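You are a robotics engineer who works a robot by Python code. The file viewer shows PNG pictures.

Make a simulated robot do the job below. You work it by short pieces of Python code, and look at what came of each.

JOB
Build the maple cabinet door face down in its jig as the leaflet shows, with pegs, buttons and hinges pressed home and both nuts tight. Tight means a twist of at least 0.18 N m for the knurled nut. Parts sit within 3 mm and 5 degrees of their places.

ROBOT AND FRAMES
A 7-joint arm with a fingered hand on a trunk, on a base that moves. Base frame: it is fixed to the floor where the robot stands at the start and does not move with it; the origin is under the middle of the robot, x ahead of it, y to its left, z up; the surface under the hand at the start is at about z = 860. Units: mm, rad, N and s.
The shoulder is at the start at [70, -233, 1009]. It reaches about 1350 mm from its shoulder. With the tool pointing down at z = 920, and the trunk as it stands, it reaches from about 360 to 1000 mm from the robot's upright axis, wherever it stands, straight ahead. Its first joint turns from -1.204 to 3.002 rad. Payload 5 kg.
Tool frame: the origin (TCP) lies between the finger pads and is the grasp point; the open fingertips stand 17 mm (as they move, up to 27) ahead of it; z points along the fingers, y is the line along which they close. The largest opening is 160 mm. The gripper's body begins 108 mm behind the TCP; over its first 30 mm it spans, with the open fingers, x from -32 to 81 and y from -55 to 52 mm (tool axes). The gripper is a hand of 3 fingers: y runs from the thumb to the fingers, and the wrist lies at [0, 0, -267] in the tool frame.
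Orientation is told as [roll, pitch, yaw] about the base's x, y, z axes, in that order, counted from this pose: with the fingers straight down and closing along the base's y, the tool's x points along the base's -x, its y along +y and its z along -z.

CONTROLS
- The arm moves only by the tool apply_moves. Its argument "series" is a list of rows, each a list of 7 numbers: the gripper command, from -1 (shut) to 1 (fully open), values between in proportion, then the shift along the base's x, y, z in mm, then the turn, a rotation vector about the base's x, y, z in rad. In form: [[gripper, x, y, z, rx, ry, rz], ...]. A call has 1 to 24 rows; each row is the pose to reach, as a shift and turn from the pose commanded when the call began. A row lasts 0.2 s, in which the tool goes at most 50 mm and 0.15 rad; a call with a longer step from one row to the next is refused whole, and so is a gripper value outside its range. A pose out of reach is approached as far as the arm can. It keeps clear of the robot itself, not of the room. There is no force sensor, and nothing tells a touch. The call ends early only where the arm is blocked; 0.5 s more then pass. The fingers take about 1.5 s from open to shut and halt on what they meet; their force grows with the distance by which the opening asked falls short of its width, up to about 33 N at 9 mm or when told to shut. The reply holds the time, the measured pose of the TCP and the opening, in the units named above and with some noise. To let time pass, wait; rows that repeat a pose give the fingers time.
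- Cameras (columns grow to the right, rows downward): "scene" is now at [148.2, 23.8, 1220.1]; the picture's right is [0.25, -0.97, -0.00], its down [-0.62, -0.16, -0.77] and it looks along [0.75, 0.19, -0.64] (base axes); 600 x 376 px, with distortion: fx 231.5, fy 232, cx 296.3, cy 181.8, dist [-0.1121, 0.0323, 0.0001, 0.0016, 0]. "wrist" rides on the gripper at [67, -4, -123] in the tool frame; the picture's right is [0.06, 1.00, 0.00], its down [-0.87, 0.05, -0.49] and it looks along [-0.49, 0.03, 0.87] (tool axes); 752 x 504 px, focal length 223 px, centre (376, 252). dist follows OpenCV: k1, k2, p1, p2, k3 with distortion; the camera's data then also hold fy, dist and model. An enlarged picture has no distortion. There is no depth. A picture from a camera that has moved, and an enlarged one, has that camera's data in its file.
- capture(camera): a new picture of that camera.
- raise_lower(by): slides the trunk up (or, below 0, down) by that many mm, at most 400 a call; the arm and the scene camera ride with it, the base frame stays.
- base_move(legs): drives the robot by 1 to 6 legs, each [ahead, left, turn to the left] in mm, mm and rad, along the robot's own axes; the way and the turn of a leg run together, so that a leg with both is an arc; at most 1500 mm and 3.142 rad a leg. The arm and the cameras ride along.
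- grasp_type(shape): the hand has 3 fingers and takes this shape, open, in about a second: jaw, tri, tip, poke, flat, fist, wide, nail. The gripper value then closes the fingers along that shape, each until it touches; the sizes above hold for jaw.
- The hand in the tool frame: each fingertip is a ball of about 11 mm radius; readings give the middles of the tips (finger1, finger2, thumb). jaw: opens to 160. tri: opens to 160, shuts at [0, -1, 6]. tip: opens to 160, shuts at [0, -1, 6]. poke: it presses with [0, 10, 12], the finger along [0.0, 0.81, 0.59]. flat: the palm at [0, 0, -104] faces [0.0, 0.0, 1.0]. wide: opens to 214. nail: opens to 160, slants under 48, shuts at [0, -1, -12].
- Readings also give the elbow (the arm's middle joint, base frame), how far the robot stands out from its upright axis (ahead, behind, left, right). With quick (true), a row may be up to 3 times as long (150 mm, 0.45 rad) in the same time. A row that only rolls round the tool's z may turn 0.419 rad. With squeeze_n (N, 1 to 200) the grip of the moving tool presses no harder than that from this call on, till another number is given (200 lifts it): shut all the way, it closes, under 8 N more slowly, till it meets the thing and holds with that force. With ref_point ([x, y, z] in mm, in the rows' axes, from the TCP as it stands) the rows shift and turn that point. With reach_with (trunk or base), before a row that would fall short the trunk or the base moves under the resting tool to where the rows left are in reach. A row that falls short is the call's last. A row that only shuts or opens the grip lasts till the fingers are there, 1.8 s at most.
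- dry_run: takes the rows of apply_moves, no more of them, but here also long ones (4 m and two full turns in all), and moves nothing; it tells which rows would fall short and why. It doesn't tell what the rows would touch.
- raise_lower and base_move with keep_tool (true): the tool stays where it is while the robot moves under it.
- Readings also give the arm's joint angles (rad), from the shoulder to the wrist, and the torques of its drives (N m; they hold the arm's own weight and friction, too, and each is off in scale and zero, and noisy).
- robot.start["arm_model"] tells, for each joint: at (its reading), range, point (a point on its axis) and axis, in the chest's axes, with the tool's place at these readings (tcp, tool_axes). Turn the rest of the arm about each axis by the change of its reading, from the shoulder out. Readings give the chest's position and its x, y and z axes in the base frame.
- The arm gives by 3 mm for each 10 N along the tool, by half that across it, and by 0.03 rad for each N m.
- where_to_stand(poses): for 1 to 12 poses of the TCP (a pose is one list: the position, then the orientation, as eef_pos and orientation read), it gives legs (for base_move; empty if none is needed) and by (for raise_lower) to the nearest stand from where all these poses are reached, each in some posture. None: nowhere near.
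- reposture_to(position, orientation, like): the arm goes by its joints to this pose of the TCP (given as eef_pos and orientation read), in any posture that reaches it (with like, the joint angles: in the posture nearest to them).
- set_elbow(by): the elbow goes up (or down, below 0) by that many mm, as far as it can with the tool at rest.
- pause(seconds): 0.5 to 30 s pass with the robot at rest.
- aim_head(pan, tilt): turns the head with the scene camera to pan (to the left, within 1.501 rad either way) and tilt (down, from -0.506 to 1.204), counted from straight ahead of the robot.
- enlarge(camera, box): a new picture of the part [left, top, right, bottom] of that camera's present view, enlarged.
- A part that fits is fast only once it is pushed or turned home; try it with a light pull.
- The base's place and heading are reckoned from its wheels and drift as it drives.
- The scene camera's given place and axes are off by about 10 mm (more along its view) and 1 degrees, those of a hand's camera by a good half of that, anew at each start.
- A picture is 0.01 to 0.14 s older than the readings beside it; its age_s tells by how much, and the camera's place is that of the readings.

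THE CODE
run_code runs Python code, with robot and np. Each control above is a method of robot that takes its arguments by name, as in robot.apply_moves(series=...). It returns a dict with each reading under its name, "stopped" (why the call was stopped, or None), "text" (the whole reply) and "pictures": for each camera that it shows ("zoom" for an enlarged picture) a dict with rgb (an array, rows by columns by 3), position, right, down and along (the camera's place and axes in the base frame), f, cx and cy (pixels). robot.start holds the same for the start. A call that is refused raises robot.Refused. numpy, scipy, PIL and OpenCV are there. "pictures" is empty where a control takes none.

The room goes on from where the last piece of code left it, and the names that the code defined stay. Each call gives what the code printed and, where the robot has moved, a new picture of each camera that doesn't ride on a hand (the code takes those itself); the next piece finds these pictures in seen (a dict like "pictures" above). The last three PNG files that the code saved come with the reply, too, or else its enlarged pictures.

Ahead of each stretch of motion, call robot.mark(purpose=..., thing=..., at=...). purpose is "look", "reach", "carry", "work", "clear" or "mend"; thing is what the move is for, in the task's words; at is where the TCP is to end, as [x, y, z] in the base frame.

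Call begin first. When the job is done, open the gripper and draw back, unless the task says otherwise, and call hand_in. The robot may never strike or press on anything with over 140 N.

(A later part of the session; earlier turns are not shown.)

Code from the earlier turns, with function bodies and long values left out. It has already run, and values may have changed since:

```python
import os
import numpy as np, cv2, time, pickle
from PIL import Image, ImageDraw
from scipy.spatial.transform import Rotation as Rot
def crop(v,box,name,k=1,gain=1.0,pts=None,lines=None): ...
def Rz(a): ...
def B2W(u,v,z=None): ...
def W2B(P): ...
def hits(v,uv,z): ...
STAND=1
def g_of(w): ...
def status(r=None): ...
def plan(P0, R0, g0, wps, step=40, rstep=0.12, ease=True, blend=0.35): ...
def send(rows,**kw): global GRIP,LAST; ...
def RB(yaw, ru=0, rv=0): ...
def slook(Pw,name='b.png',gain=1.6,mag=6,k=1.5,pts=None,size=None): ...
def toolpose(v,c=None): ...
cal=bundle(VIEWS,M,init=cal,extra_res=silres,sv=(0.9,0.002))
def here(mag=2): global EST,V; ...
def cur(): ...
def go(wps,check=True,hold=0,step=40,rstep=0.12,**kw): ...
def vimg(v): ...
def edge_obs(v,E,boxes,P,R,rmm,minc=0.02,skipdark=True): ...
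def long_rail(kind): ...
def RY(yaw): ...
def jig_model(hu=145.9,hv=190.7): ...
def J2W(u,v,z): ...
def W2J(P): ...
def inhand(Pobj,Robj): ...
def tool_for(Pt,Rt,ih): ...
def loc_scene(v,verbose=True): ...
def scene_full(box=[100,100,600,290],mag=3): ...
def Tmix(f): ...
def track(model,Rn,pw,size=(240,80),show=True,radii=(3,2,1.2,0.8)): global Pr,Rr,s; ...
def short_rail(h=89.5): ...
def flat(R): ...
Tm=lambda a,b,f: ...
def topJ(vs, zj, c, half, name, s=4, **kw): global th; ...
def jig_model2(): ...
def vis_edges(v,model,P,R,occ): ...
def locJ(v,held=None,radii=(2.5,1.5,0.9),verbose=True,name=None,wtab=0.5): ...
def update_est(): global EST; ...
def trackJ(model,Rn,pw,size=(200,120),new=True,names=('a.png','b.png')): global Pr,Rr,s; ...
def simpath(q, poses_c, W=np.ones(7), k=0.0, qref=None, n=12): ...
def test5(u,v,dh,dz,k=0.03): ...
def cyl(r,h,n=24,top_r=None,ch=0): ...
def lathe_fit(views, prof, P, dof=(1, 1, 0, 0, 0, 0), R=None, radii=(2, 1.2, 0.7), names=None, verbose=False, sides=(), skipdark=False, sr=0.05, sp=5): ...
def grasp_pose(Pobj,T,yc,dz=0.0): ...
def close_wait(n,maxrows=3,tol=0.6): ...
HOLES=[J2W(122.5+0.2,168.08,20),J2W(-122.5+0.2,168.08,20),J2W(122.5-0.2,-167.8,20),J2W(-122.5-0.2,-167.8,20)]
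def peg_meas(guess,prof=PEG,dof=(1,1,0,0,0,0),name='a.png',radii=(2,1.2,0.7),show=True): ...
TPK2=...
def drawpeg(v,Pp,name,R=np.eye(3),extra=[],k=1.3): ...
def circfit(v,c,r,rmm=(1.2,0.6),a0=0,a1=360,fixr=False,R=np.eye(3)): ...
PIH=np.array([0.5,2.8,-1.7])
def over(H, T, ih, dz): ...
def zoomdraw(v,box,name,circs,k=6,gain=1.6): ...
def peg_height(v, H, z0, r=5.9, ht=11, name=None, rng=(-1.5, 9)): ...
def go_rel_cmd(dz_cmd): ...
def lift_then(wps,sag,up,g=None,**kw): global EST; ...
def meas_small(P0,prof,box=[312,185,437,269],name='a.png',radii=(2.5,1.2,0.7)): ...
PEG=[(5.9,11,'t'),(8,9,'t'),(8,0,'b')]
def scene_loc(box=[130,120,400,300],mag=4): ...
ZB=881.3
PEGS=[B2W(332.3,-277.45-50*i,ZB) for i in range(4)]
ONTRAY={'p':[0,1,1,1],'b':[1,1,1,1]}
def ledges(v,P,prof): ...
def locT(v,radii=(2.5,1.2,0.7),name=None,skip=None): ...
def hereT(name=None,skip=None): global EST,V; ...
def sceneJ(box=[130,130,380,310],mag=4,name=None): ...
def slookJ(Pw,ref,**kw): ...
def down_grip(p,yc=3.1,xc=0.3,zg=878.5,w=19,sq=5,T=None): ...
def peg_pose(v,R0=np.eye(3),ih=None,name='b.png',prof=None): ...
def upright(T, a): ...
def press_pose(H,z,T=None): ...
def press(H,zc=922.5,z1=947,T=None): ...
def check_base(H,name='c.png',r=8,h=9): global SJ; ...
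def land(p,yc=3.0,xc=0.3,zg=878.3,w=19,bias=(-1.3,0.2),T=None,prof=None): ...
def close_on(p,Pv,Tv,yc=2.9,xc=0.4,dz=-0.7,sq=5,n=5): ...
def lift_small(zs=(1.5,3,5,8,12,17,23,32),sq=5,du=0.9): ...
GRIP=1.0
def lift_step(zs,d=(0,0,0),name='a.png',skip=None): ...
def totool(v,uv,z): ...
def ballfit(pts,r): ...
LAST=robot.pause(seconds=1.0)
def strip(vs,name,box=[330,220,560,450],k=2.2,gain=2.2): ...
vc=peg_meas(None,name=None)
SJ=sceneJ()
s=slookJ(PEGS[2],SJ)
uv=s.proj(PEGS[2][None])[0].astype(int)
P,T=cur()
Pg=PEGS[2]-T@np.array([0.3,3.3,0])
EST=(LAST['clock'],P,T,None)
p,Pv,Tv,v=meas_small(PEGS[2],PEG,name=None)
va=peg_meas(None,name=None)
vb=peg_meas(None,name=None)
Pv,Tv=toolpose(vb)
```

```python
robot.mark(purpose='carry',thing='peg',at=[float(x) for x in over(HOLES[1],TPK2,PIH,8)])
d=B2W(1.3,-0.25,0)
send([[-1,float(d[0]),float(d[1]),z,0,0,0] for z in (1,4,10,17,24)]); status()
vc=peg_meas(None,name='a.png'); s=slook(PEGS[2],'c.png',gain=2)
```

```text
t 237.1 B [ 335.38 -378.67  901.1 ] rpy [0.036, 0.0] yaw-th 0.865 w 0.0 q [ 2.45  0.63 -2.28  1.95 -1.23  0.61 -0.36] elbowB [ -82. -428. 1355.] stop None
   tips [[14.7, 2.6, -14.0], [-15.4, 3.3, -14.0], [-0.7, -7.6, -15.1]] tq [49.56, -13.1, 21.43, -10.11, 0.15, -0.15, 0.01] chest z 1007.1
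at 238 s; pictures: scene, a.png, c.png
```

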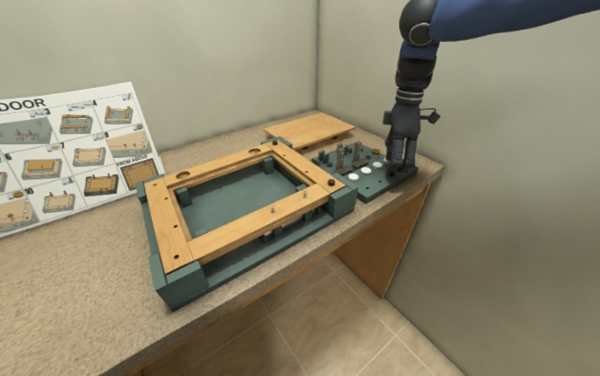

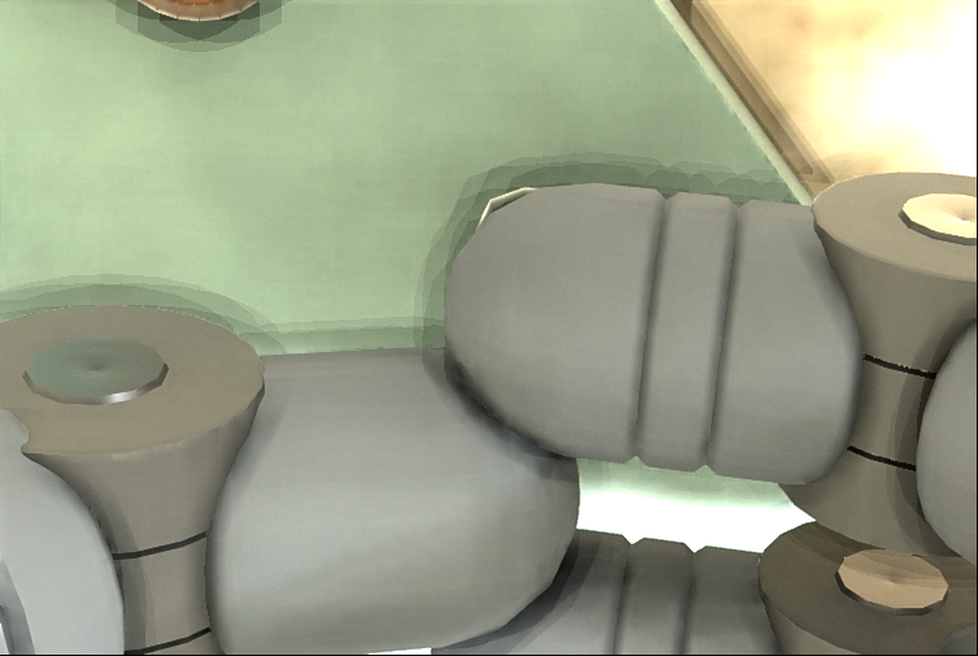

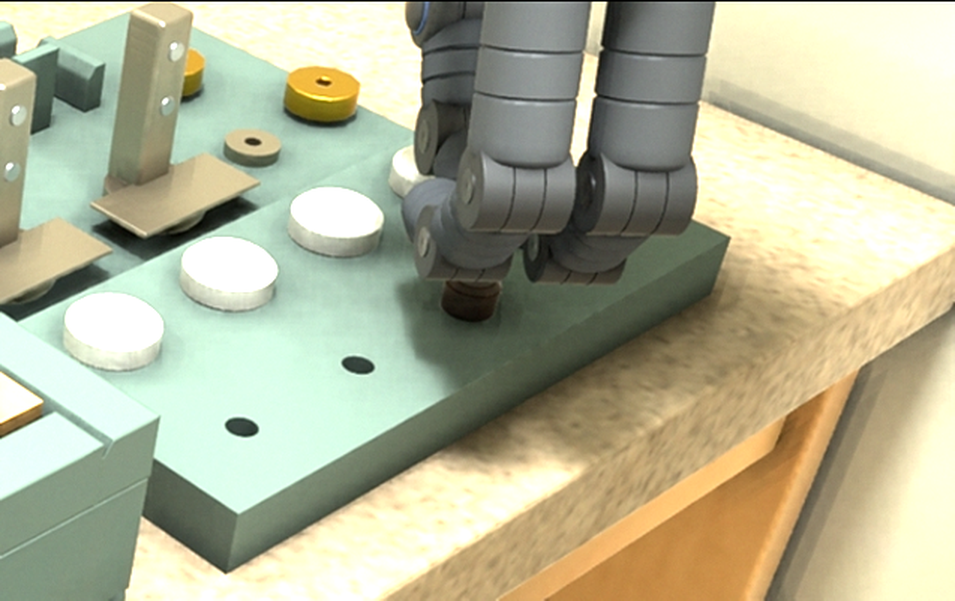

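```python
hereT(skip=('p',2)); P,T=cur()
def TN(yaw,tilt=0.03):
    T0=RB(yaw); Ta=Rot.from_rotvec(T0[:,0]*tilt).as_matrix()@T0; Tb=Rot.from_rotvec(-T0[:,0]*tilt).as_matrix()@T0
    return Ta if (Ta@[0,-1,0])[2]<0 else Tb
TP3=TN(0.78); print(np.abs(TN(0.873)-TPK2).max())
HP3=B2W(331.9,-377.3,ZB)
Pg=HP3-TP3@np.array([7.0,-0.3,0])+B2W(-0.8,0.3,0); Pg[2]=880.0
robot.mark(purpose='mend',thing='peg',at=[float(x) for x in Pg])
go([(Pg+[0,0,19],TP3,g_of(22),4)],squeeze_n=200)
go([(Pg+[0,0,8],TP3,g_of(22),7),(Pg,TP3,g_of(22),4)],hold=1)
hereT(skip=('b',3)); p,Pv,Tv,v=meas_small(PEGS[2],PEG,name='c.png'); v=peg_meas(None,name='a.png')
```

```text
locT n 120 med 0.10 adj [ 1.05  0.51  1.58 -1.52 -0.21  7.2 ] sd [0.24 0.21 0.24 1.34 1.7  0.83]
   HERE(T) B [ 334.57 -380.25  902.17] tilt [34.6  0.3] yaw-th 0.8731
1.1102230246251565e-16
t 242.5 B [ 335.81 -372.47  898.5 ] rpy [0.031, -0.002] yaw-th 0.776 w 19.2 q [ 2.44  0.64 -2.26  1.97 -1.23  0.6  -0.26] elbowB [ -85. -433. 1351.] stop None
   tips [[15.4, 21.0, -11.8], [-15.1, 21.3, -11.1], [-0.3, -23.2, -13.5]] tq [50.01, -12.72, 21.23, -9.85, 0.25, -0.07, -0.01] chest z 1007.1
t 244.0 B [ 336.79 -372.01  882.2 ] rpy [0.028, 0.003] yaw-th 0.775 w 21.3 q [ 2.42  0.64 -2.26  1.98 -1.22  0.57 -0.24] elbowB [ -77. -437. 1341.] stop None
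   tips [[15.4, 21.0, -11.8], [-15.0, 22.1, -10.3], [-0.3, -23.2, -13.5]] tq [50.03, -11.35, 20.01, -8.79, 0.2, -0.21, -0.03] chest z 1007.1
   locT n 132 med 0.10 adj [ 0.44 -0.71  1.97  3.69  0.48  1.73] sd [0.22 0.16 0.21 1.27 1.67 0.79]
   HERE(T) B [ 337.03 -371.95  881.84] tilt [31.7  0.5] yaw-th 0.7812
   lathe n [76] med [0.09] B [ 332.07 -377.44  881.3 ] axis(B) [   0.    0. 1000.]
   in tool [ 7.39 -0.42  0.53] TCP(B) [ 337.03 -371.95  881.84]
at 244 s; pictures: scene, c.png, a.png
```

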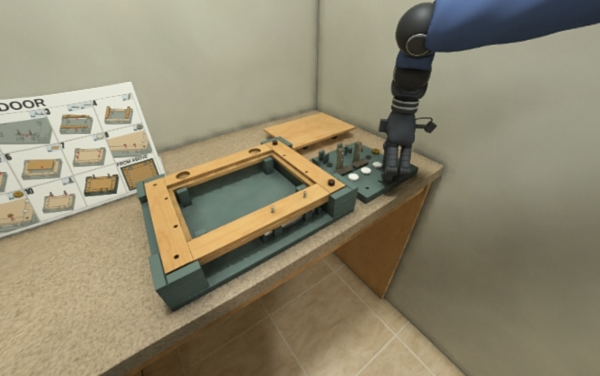

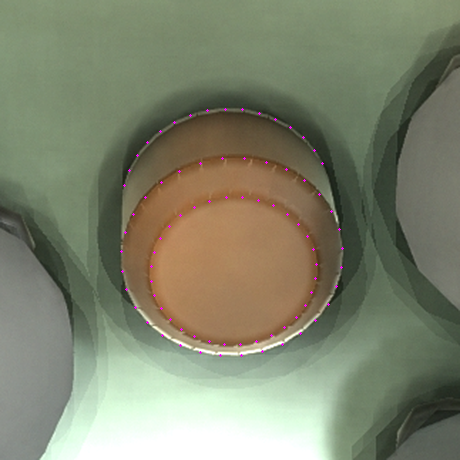

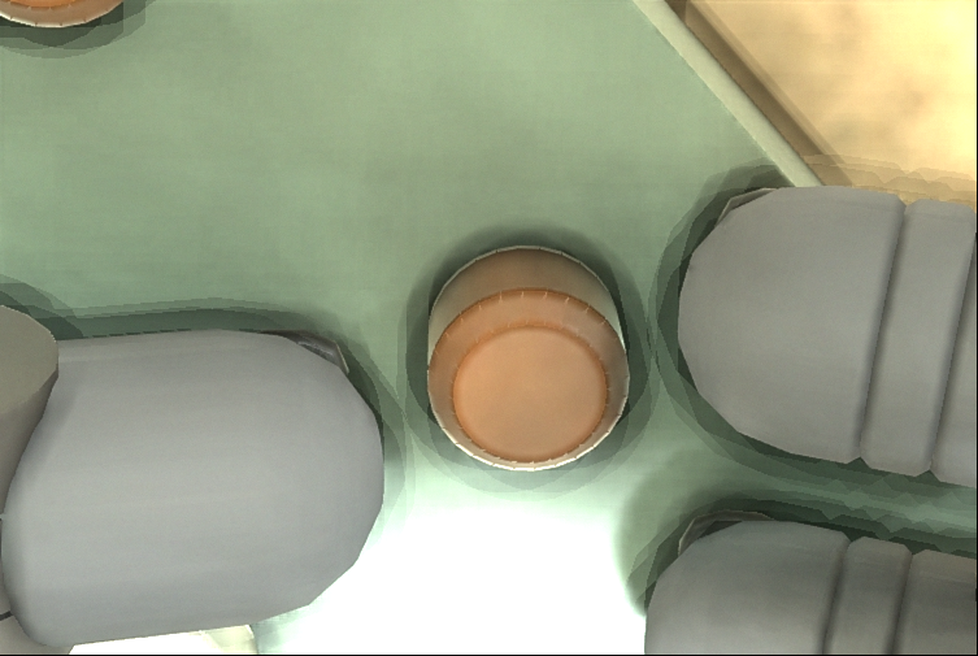

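```python
d=list(map(float,Tv@np.array([0.3,0,0])))
send([[g_of(22),d[0],d[1],-1.6,0,0,0]]+[[-1,d[0],d[1],-1.6-0.1*(i%2),0,0,0] for i in range(6)],squeeze_n=5); status()
hereT(skip=('p',2)); va=peg_meas(None,name='a.png')
p_,R_=peg_pose(va,np.eye(3),np.array([7,-0.4,-1]),name='b.png')
```

```text
t 245.9 B [ 336.94 -372.33  880.5 ] rpy [0.028, 0.004] yaw-th 0.775 w 6.4 q [ 2.41  0.64 -2.26  1.98 -1.22  0.57 -0.24] elbowB [ -76. -437. 1342.] stop None
   tips [[15.2, 13.8, -12.2], [-14.7, 9.4, -12.1], [0.3, -17.2, -14.3]] tq [46.61, -12.76, 19.26, -7.9, 0.17, 0.06, 0.0] chest z 1007.1
   locT n 120 med 0.11 adj [ 0.57 -0.43  1.52 -1.43 -0.29  5.97] sd [0.2  0.19 0.21 1.35 1.53 0.89]
   HERE(T) B [ 336.49 -372.39  881.02] tilt [27.8  5.4] yaw-th 0.7849
   lathe n [68] med [0.05] B [ 331.59 -378.34  882.42] axis(B) [  -8.  -11. 1000.]
   base in tool [ 7.69 -0.7  -1.38] axis in tool [0.019, 0.026, -0.999]
at 246 s; pictures: scene, a.png, b.png
```

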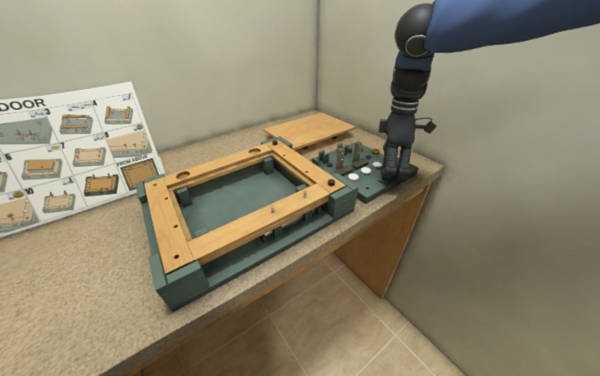

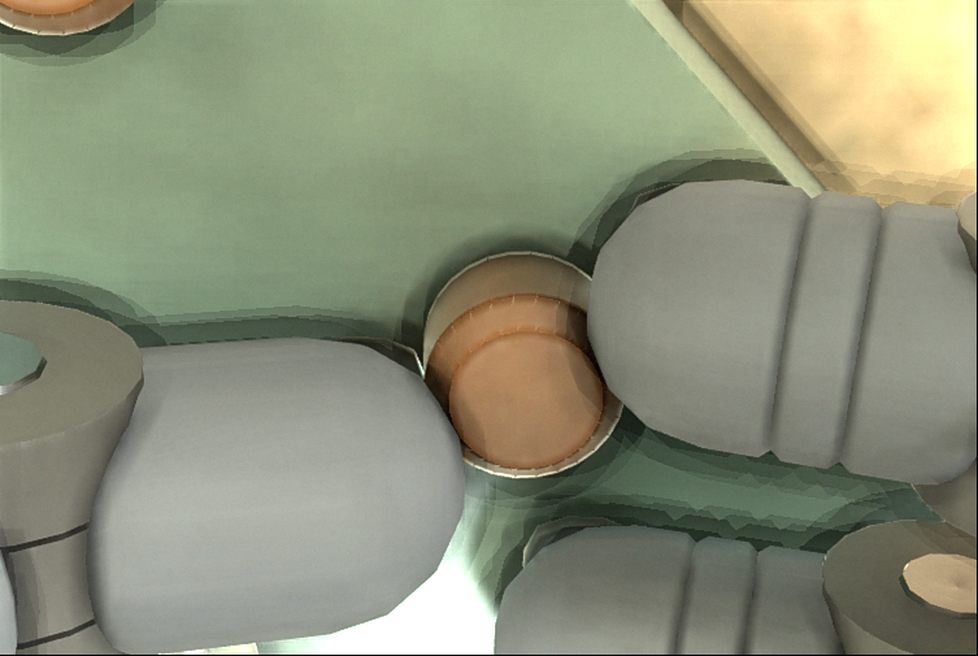

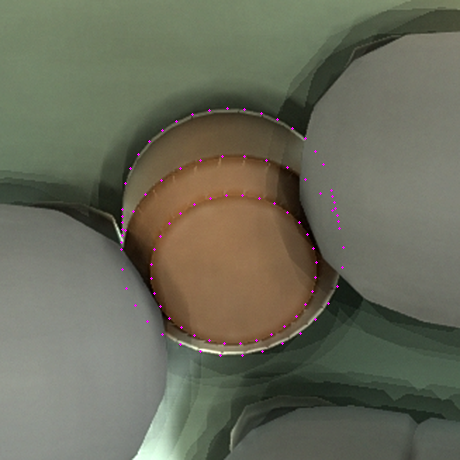

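```python
robot.mark(purpose='carry',thing='peg',at=[float(x) for x in over(HOLES[1],TPK2,PIH,8)])
send([[-1,0,0,z,0,0,0] for z in (2,5,11,18,25)]); status()
vc=peg_meas(None,name='a.png'); s=slook(PEGS[2],'c.png',gain=2)
```

```text
t 247.3 B [ 336.   -371.89  902.9 ] rpy [0.031, 0.003] yaw-th 0.779 w 5.4 q [ 2.44  0.63 -2.25  1.96 -1.24  0.61 -0.26] elbowB [ -83. -429. 1355.] stop None
   tips [[15.5, 14.0, -10.8], [-14.7, 9.4, -12.1], [0.3, -17.2, -14.3]] tq [49.16, -12.19, 20.87, -10.32, 0.19, -0.23, 0.02] chest z 1007.0
at 247 s; pictures: scene, a.png, c.png
```

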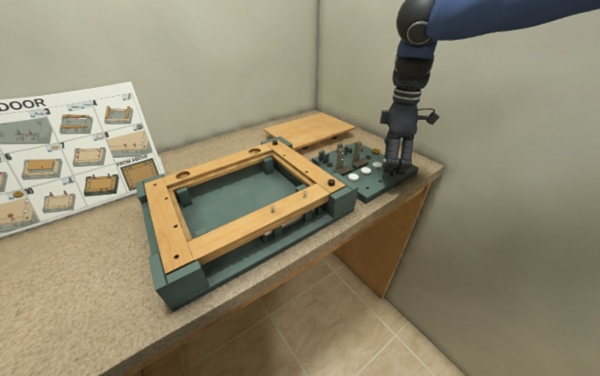

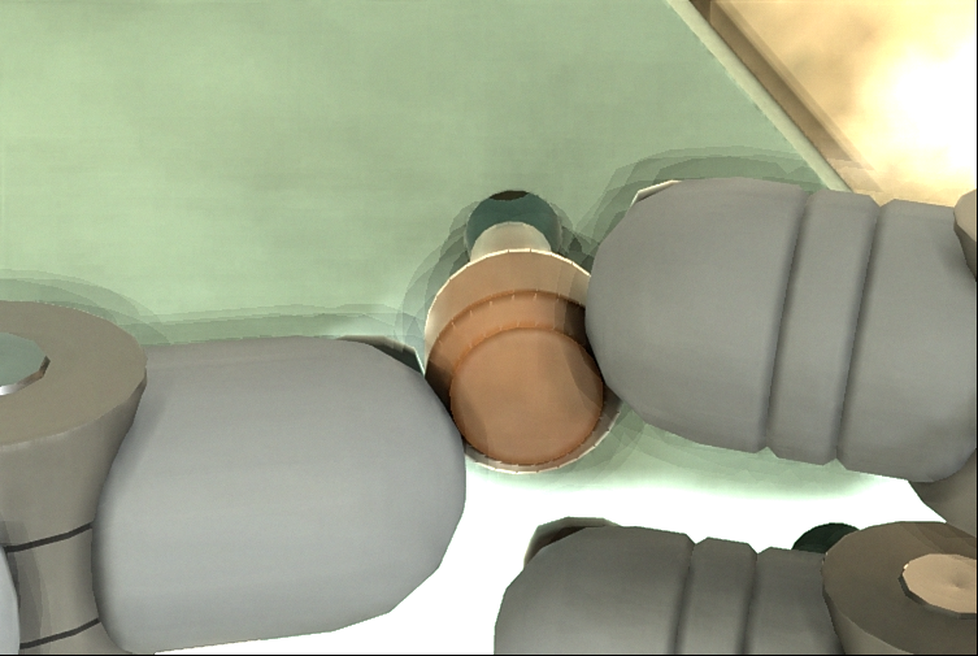

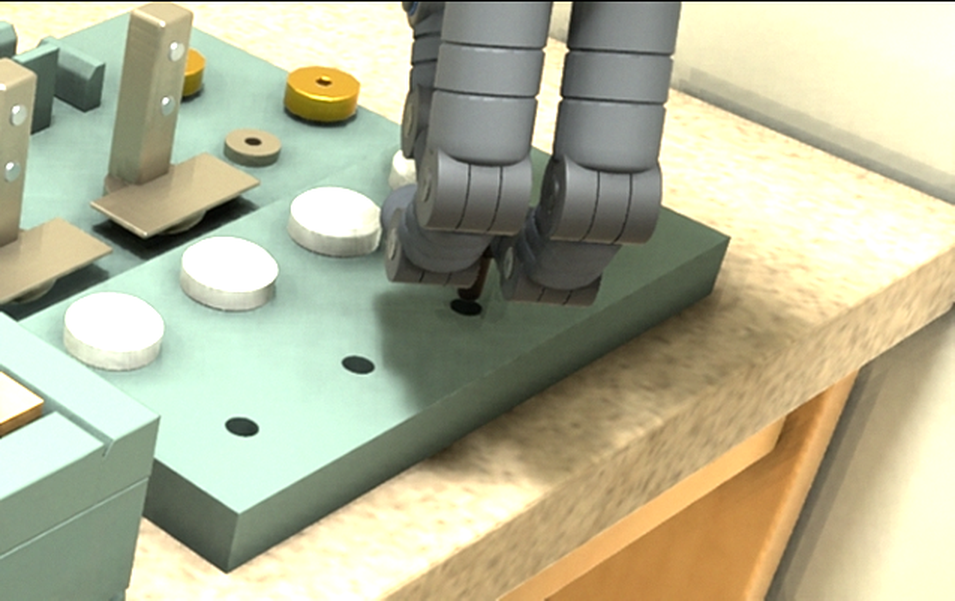

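```python
ONTRAY['p'][2]=0
hereT(); vc=peg_meas(None,name=None); Pv,Tv=toolpose(vc)
PEGS_=PEG+[(4,-15,'b')]
p_,R_=peg_pose(vc,np.eye(3),np.array([7.2,-0.6,-0.6]),name='b.png')
# hole under it gives the depth along the ray
ch,rh,n=circfit(vc,HP3,4.4,rmm=(1.5,0.7)); print('tray hole',W2B(ch),rh,n,'in tool',Tv.T@(ch-Pv))
ih3=np.array([7.2,-0.6,-0.6]); a3=Tv.T@R_[:,2]
c=hits(vc,np.array([[527/1.3,397/1.3]]),(Pv+Tv@ih3)[2]+11)[0]; c,r,n=circfit(vc,c,5.9,fixr=True); ih3=Tv.T@(c-R_[:,2]*11-Pv); print(ih3)
drawpeg(vc,Pv+Tv@ih3,'a.png',R=R_,k=1.5)
H=HOLES[1]; T=TP3; P,_=cur(); Pt=over(H,T,ih3,27)
go([(P+[0,0,55],T,-1,25),(B2W(340,-290,985),T,-1),(Pt+B2W(0,-60,28),T,-1),(Pt+[0,0,8],T,-1,25),(Pt,T,-1,12)],hold=2,step=44)
here(); locJ(V); update_est(); v=peg_meas(None,name='c.png')
```

```text
locT n 131 med 0.10 adj [ 0.73 -0.81  0.73 -1.48 -0.18  3.13] sd [0.25 0.21 0.21 1.23 1.62 0.85]
   HERE(T) B [ 337.13 -371.77  903.77] tilt [30.3  3.4] yaw-th 0.7819
   lathe n [62] med [0.07] B [ 332.08 -377.8   905.12] axis(B) [ -17.  -23. 1000.]
   base in tool [ 7.83 -0.67 -1.34] axis in tool [0.032, 0.026, -0.999]
tray hole [ 331.99 -377.53  881.3 ] 4.327394618588278 34 in tool [ 7.63 -1.14 22.48]
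[ 7.27 -0.63 -0.61]
t 251.6 B [354.63 176.99 959.6 ] rpy [0.031, 0.002] yaw-th 0.776 w 4.7 q [ 2.45  0.05 -1.59  2.14 -0.99  0.74  0.87] elbowB [ 146. -202. 1442.] stop None
   tips [[15.5, 14.0, -10.8], [-15.4, 7.5, -13.0], [0.0, -15.4, -12.5]] tq [37.29, 13.05, 16.93, -12.38, 0.36, -0.22, 0.05] chest z 1007.7
   loc n=227 med 0.19 adj [ 0.58 -1.18  1.02  2.    0.82  0.09] sd [0.19 0.25 0.2  0.29 0.45 0.48]
   HERE B [355.75 175.67 961.02] tilt [31.8  3. ] yaw-th 0.7777
   locJ wrist n 351 med 0.15 table 227 0.10 adj [ 0.61 -1.38  0.99  2.26  0.83  0.44] sd [0.05 0.08 0.11 0.2  0.3  0.23]
   HERE(J) [-117.73  173.45   48.  ] tilt [31.9  2.8] yaw-J 0.7807
at 252 s; pictures: scene, b.png, a.png, c.png
```

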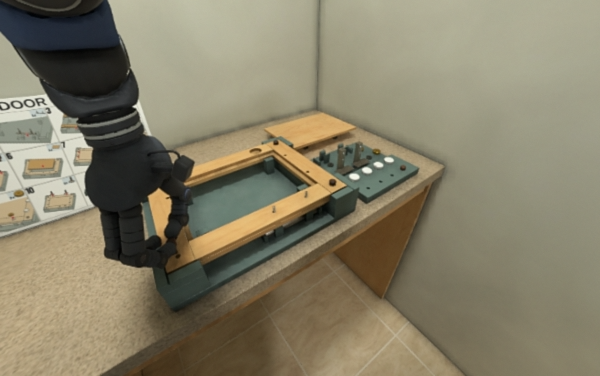

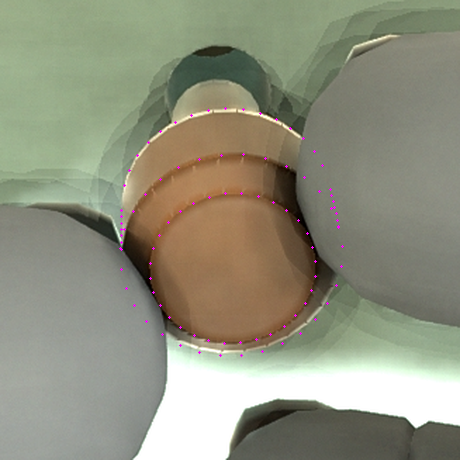

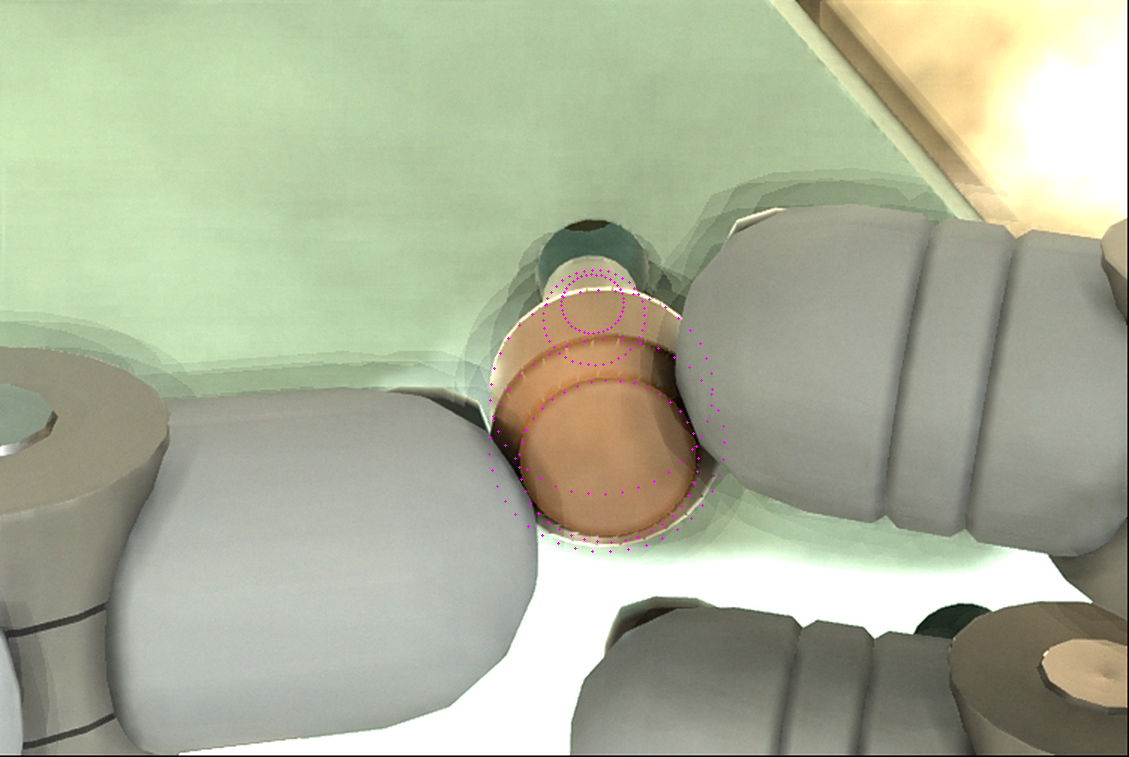

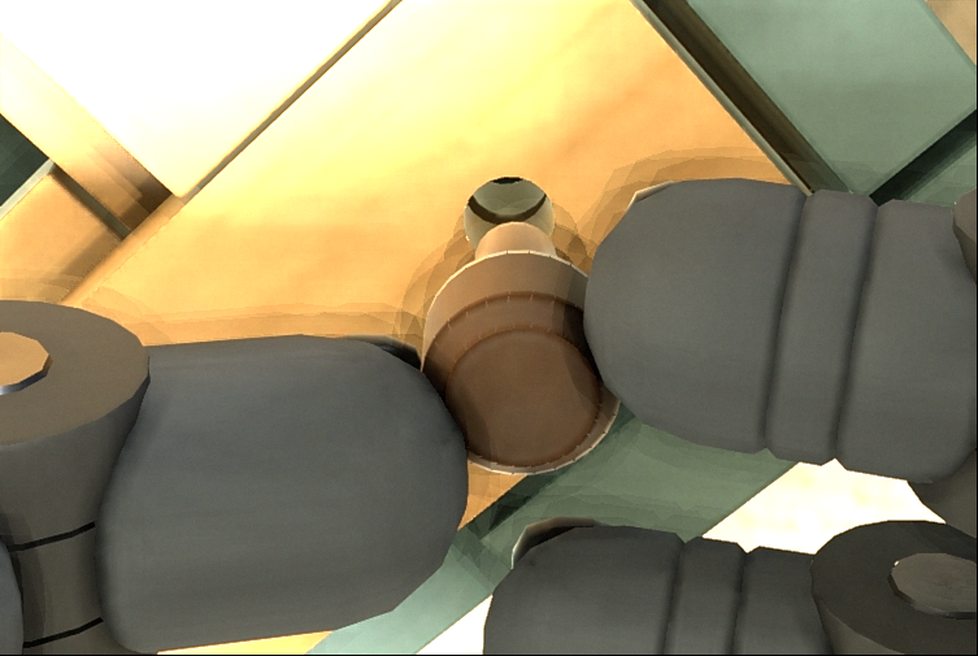

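```python
def tip_check(H,tip_ih,name='c.png',gain=2.2):
    global SJ
    P,T=cur(); tip=P+T@tip_ih
    SJ=sceneJ(); s=slookJ(H,SJ); uv=s.proj(H[None])[0].astype(int); n=int(14*s.f/np.linalg.norm(H-s.pos))
    zoomdraw(s,[uv[0]-n,uv[1]-int(n*1.7),uv[0]+n,uv[1]+int(n*0.5)],name,[(H,4.45,(255,0,0)),(tip,2.8,(0,0,255)),(tip+[0,0,1.5],3.8,(0,255,255))],k=800/(2*n),gain=gain)
    print('tip',W2J(tip),'hole',W2J(H)); return s
Pv,Tv=toolpose(v)
ch,rh,n=circfit(v,H,4.45,rmm=(1.2,0.6)); print('hole',W2J(ch),W2J(H),rh,n,'in tool',Tv.T@(ch-Pv))
p_,R_=peg_pose(v,np.eye(3),ih3,name='b.png')
tip_ih=np.array([7.6,-0.9,19.0]); s=tip_check(H,tip_ih)
```

```text
hole [-122.18  168.31   20.  ] [-122.3   168.08   20.  ] 4.470590095416568 39 in tool [ 6.7  -1.41 27.99]
   lathe n [67] med [0.06] B [351.37 170.11 961.17] axis(B) [-17. -51. 999.]
   base in tool [ 6.91 -0.78 -0.17] axis in tool [0.051, 0.008, -0.999]
   locJ scene n 778 med 0.22 table 187 0.06 adj [ 1.26 -1.33  0.43  0.52  0.67  0.26] sd [0.09 0.15 0.14 0.18 0.15 0.2 ]
tip [-122.96  167.86   29.  ] hole [-122.3   168.08   20.  ]
at 252 s; pictures: b.png, c.png
```

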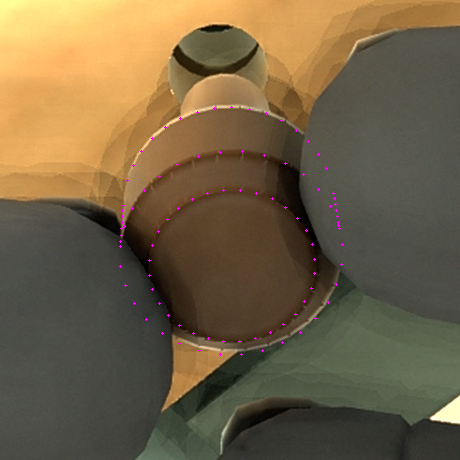

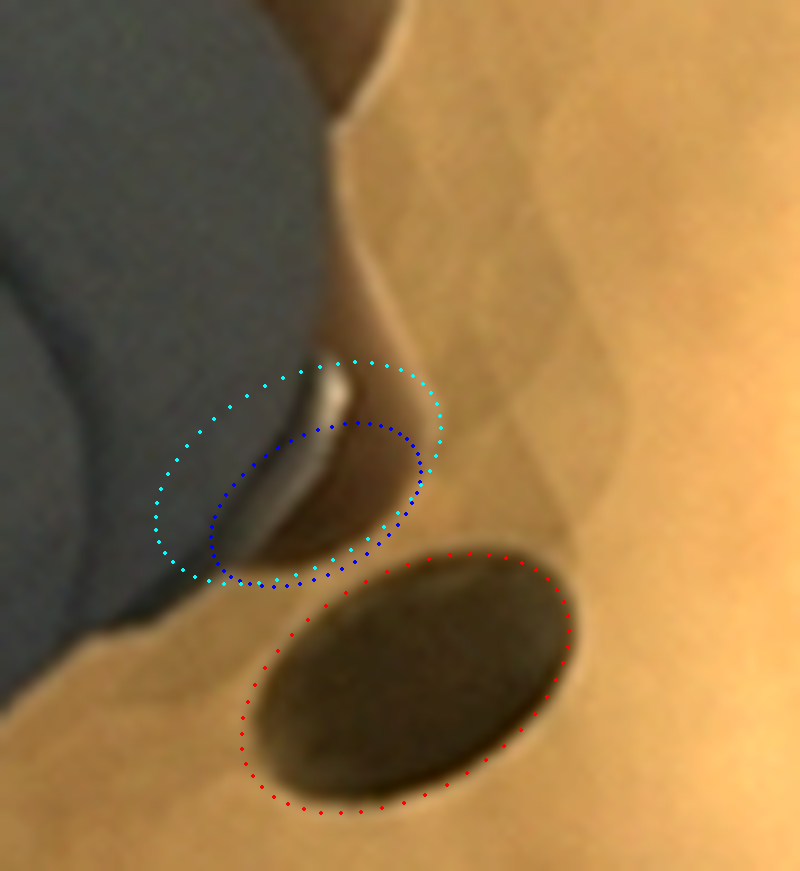

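```python
def insert(H,tip_ih,depth=10,name='a.png'):
    P,T=cur()
    go([(over(H,T,tip_ih,4),T,-1,3),(over(H,T,tip_ih,0),T,-1,3),(over(H,T,tip_ih,-depth),T,-1,4)],hold=1)
    here(); locJ(V); update_est(); P,T=cur(); print('tip',W2J(P+T@tip_ih),W2J(H))
    return peg_meas(None,name=name)
v=insert(ch,tip_ih)
```

```text
t 253.3 B [354.1  175.45 941.9 ] rpy [0.031, 0.004] yaw-th 0.776 w 5.3 q [ 2.43  0.04 -1.6   2.16 -0.99  0.71  0.88] elbowB [ 155. -202. 1436.] stop None
   tips [[14.5, 13.8, -11.9], [-15.4, 7.5, -13.0], [-0.2, -16.2, -14.6]] tq [36.87, 11.34, 15.94, -10.93, 0.25, -0.15, 0.06] chest z 1007.7
   loc n=137 med 0.16 adj [ 0.51 -1.44  0.56 -0.33  1.55  0.87] sd [0.28 0.23 0.27 0.56 0.46 0.65]
   HERE B [355.27 174.83 942.89] tilt [32.3  2.5] yaw-th 0.7769
   locJ wrist n 322 med 0.14 table 137 0.09 adj [ 0.53 -1.45  0.92 -0.94  1.95  1.05] sd [0.06 0.08 0.13 0.2  0.42 0.25]
   HERE(J) [-118.25  172.67   30.2 ] tilt [32.3  3.2] yaw-J 0.7798
tip [-123.5   167.08   11.2 ] [-122.18  168.31   20.  ]
at 253 s; pictures: scene, a.png
```

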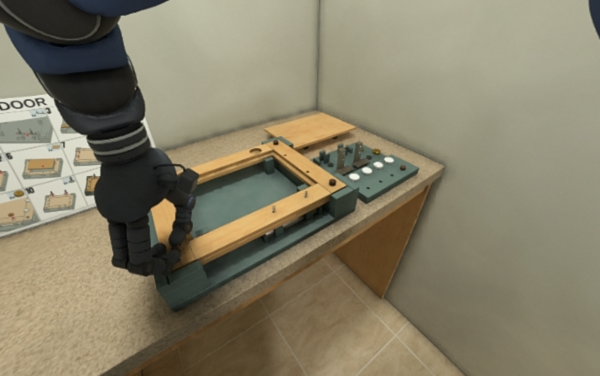

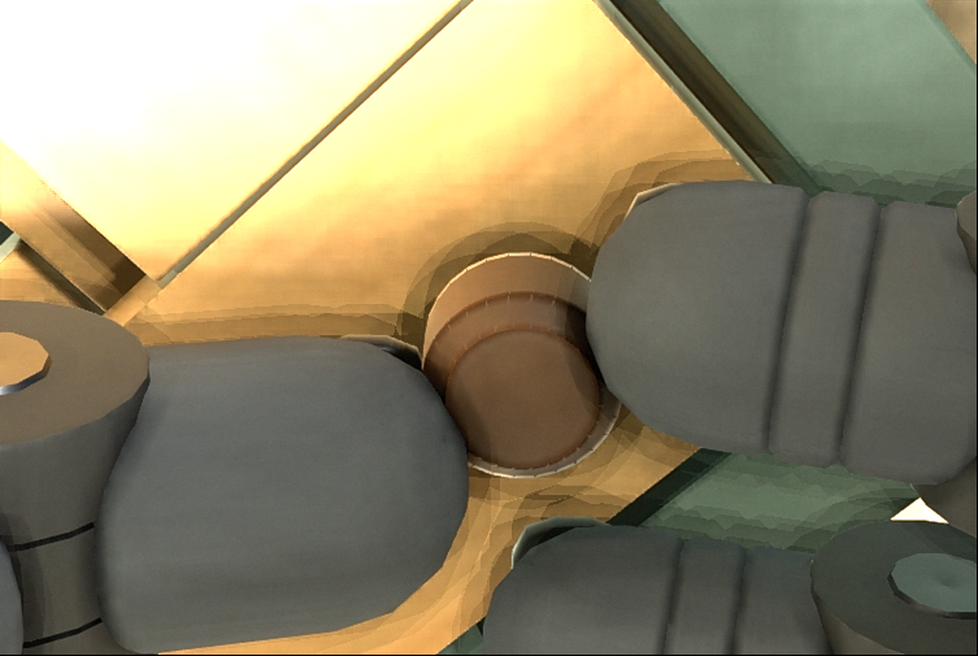

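```python
def release_press(H,T,zup=953.5,zc=923):
    global EST
    robot.mark(purpose='work',thing='peg',at=[float(x) for x in press_pose(H,936,T)])
    P,T0=cur(); Pp=press_pose(H,zup,T)
    send([[g_of(16),0,0,0,0,0,0]],squeeze_n=200); EST=(LAST['clock'],P,T0,None)
    go([(P+(Pp-P)*[0.3,0.3,0.8],T,g_of(16),6),(Pp,T,-1,3)],hold=1)
    here(); locJ(V); update_est(); peg_meas(None,name='a.png')
    sag=press(H,zc=zc,z1=948,T=T); check_base(H); return sag
sag=release_press(H,TP3)
```

```text
t 256.8 B [354.37 171.27 951.8 ] rpy [0.024, 0.0] yaw-th 0.778 w 0.0 q [ 2.44  0.05 -1.59  2.16 -0.99  0.72  0.87] elbowB [ 142. -208. 1437.] stop None
   tips [[15.4, 5.2, -14.9], [-15.8, 4.9, -15.4], [0.0, -6.6, -18.4]] tq [38.47, 12.59, 16.55, -12.98, 0.21, -0.15, 0.03] chest z 1007.7
   loc n=161 med 0.18 adj [ 0.8  -0.04  0.64  0.3   2.61  0.2 ] sd [0.23 0.24 0.22 0.36 0.45 0.56]
   HERE B [353.87 169.79 951.58] tilt [24.7  0. ] yaw-th 0.7779
   locJ wrist n 335 med 0.13 table 161 0.11 adj [ 0.79 -0.1   0.55  0.55  2.56  0.39] sd [0.06 0.08 0.13 0.2  0.41 0.24]
   HERE(J) [-119.6  167.7   38.5] tilt [24.8 -0.2] yaw-J 0.7808
t 258.5 B [354.13 169.68 936.8 ] rpy [0.031, -0.011] yaw-th 0.778 w 0.0 q [ 2.42  0.05 -1.61  2.17 -0.98  0.68  0.88] elbowB [ 154. -212. 1431.] stop None
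   tips [[14.6, 2.7, -15.6], [-15.4, 2.4, -16.1], [0.7, -4.1, -19.1]] tq [24.57, -3.44, 6.96, -0.32, 2.55, -0.48, 0.03] chest z 1008.5
   loc n=114 med 0.15 adj [ 0.55 -0.34  0.59 -0.66  1.24  0.6 ] sd [0.27 0.22 0.27 0.54 0.45 0.64]
   HERE B [353.81 167.49 936.32] tilt [31.6 -9.6] yaw-th 0.7799
   locJ wrist n 313 med 0.15 table 114 0.09 adj [ 0.82 -0.26  0.57 -0.8   1.4   1.19] sd [0.06 0.09 0.13 0.21 0.41 0.27]
   HERE(J) [-119.42  165.46   23.29] tilt [31.6 -9.4] yaw-J 0.7831
sag [ -1.39   1.16 -13.29] force ~ 44.30060541954997
   locJ scene n 705 med 0.23 table 230 0.06 adj [ 1.44 -1.38  0.54  0.62  0.91  0.33] sd [0.1  0.14 0.15 0.18 0.16 0.2 ]
at 259 s; pictures: scene, a.png, c.png
```

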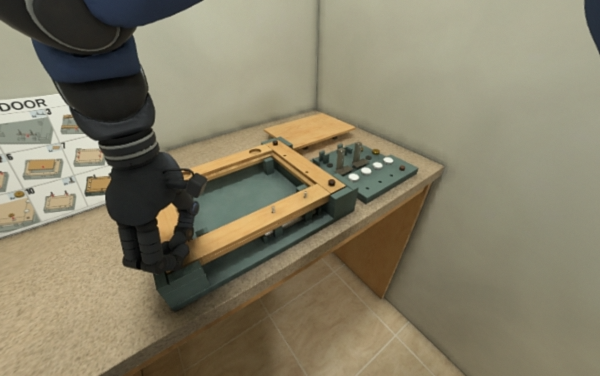

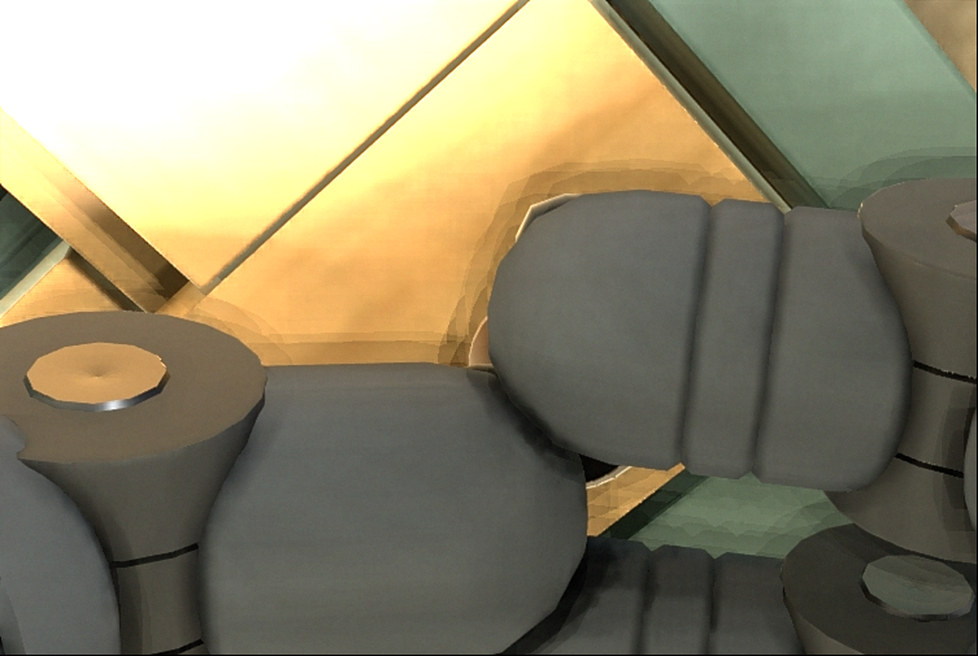

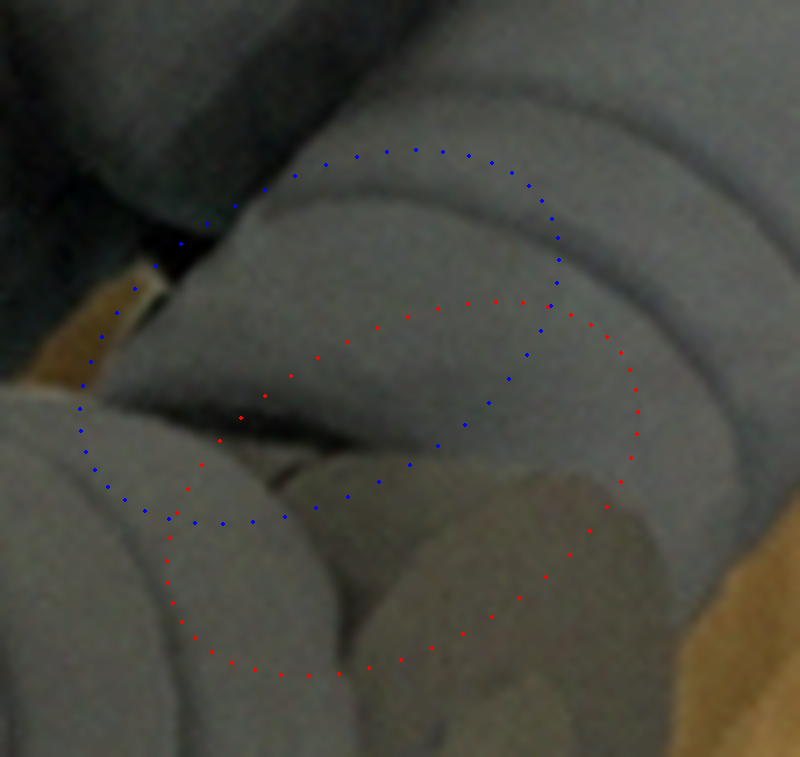

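```python
T=TP3; P,_=cur()
Pg=PEGS[3]-T@np.array([7.1,-0.4,0]); Pg[2]=879.0
robot.mark(purpose='reach',thing='peg',at=[float(x) for x in Pg])
EST=(LAST['clock'],P,T,None)
lift_then([(B2W(350,110,975),T,g_of(10)),(B2W(340,-330,972),T,g_of(22)),(Pg+B2W(0,8,55),T,g_of(22)),(Pg+[0,0,17],T,g_of(22),16)],sag,22,hold=2,step=46)
hereT(); p,Pv,Tv,v=meas_small(PEGS[3],PEG,box=[302,175,427,259])
SJ=sceneJ(); s=slookJ(HOLES[1],SJ); print(lathe_fit([s],PEG,HOLES[1],dof=(0,0,1,0,0,0),names='c.png')[0]-HOLES[1])
```

```text
t 263.4 B [ 336.34 -421.8   894.7 ] rpy [0.031, -0.004] yaw-th 0.783 w 21.4 q [ 2.43  0.65 -2.3   1.88 -1.25  0.6  -0.37] elbowB [ -89. -440. 1342.] stop None
   tips [[14.1, 22.2, -11.9], [-14.6, 23.0, -11.9], [-0.1, -21.6, -13.6]] tq [52.39, -13.64, 21.98, -9.83, 0.24, -0.1, 0.01] chest z 1007.2
   locT n 87 med 0.16 adj [ 0.69 -1.17  2.8   1.02 -1.15  5.42] sd [0.24 0.2  0.35 1.61 1.69 0.99]
   HERE(T) B [ 337.33 -422.06  895.6 ] tilt [32.8 -5.8] yaw-th 0.7894
   lathe n [72] med [0.1] B [ 331.87 -427.49  881.3 ] axis(B) [   0.    0. 1000.]
   in tool [ 7.78 -0.41 14.24] TCP(B) [ 337.33 -422.06  895.6 ]
   locJ scene n 959 med 0.23 table 264 0.05 adj [ 1.45 -1.15  0.51  0.57  0.85 -0.01] sd [0.1  0.15 0.13 0.19 0.15 0.2 ]
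[ 0.    0.   -0.15]
at 263 s; pictures: scene, a.png, c.png
```

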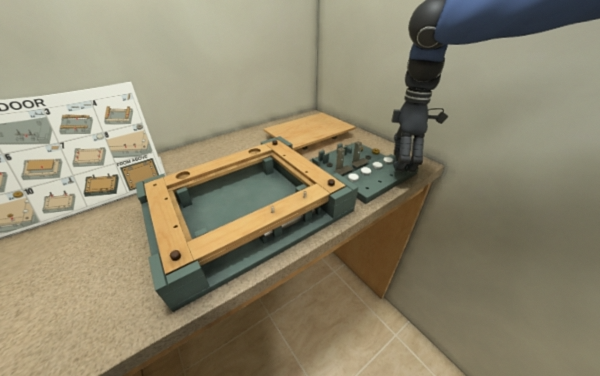

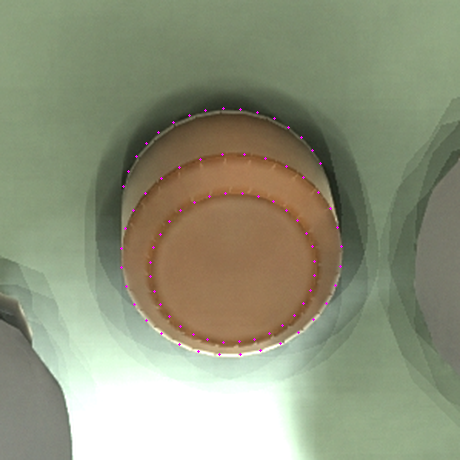

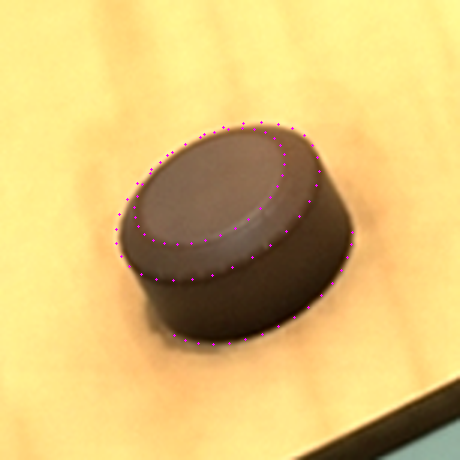

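```python
def pinch(p,xc,yc,zg,w,T,sq=5,n=6,name='a.png'):
    P,_=cur(); Pg=p-T@np.array([xc,yc,0]); Pg[2]=zg
    rows=plan(P,T,GRIP,[(Pg+[0,0,8],T,g_of(w),7),(Pg,T,g_of(w),4.5)],ease=False)
    st=cal['stand'].get(STAND); Q=Rz(-st[2]); rows=[[r[0],*map(float,Q@r[1:4]),0,0,0] for r in rows]
    e=rows[-1]; rows+=[e]+[[-1,e[1],e[2],e[3]-0.1*(i%2),0,0,0] for i in range(n)]
    send(rows,squeeze_n=sq); status(); return peg_meas(None,name=name)
v=pinch(p,7.1,-0.5,879.6,22,TP3)
```

```text
t 265.9 B [ 334.98 -420.78  879.4 ] rpy [0.031, -0.004] yaw-th 0.783 w 7.0 q [ 2.41  0.66 -2.3   1.9  -1.24  0.57 -0.36] elbowB [ -89. -445. 1334.] stop None
   tips [[15.0, 14.8, -12.5], [-14.9, 9.3, -13.1], [0.0, -16.6, -13.5]] tq [47.62, -13.87, 19.96, -7.97, 0.26, 0.0, 0.07] chest z 1007.2
at 266 s; pictures: scene, a.png
```

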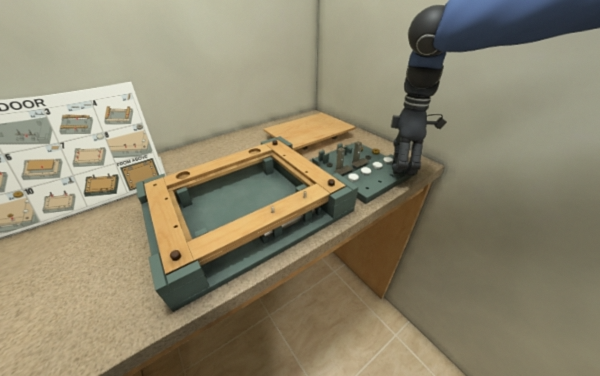

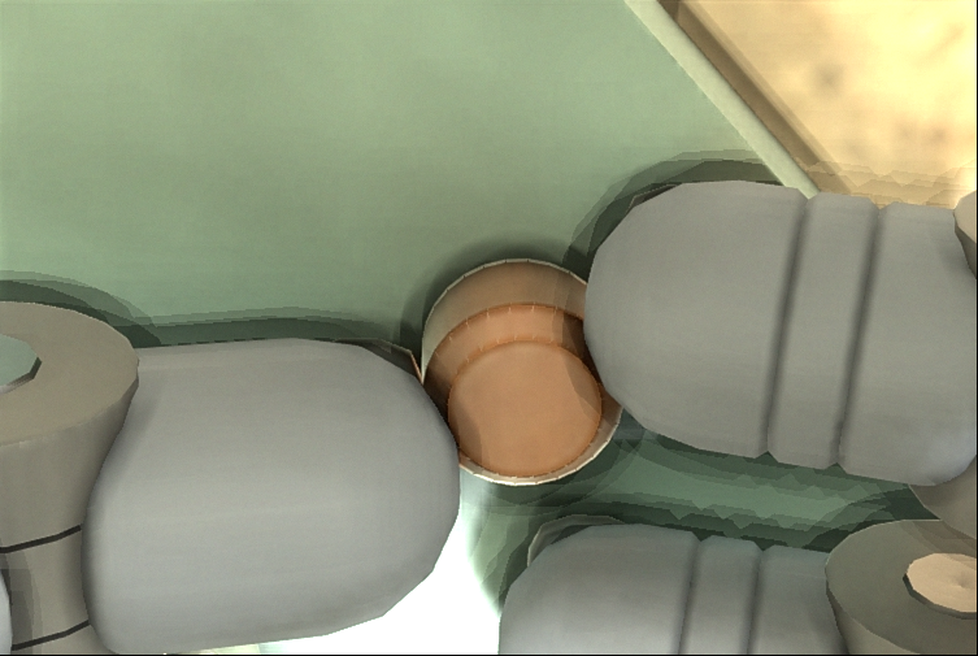

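```python
robot.mark(purpose='carry',thing='peg',at=[float(x) for x in over(HOLES[0],TP3,ih3,10)])
send([[-1,0,0,z,0,0,0] for z in (2,5,11,18,26)]); status()
ONTRAY['p'][3]=0
vc=peg_meas(None,name='a.png')
```

```text
t 267.3 B [ 336.44 -420.5   906.3 ] rpy [0.031, -0.004] yaw-th 0.783 w 5.6 q [ 2.44  0.65 -2.3   1.88 -1.26  0.61 -0.38] elbowB [ -90. -435. 1345.] stop None
   tips [[15.0, 14.3, -11.1], [-14.9, 9.3, -13.1], [0.2, -17.4, -13.7]] tq [51.19, -14.37, 21.68, -10.16, 0.17, -0.2, 0.06] chest z 1007.1
at 267 s; pictures: scene, a.png
```

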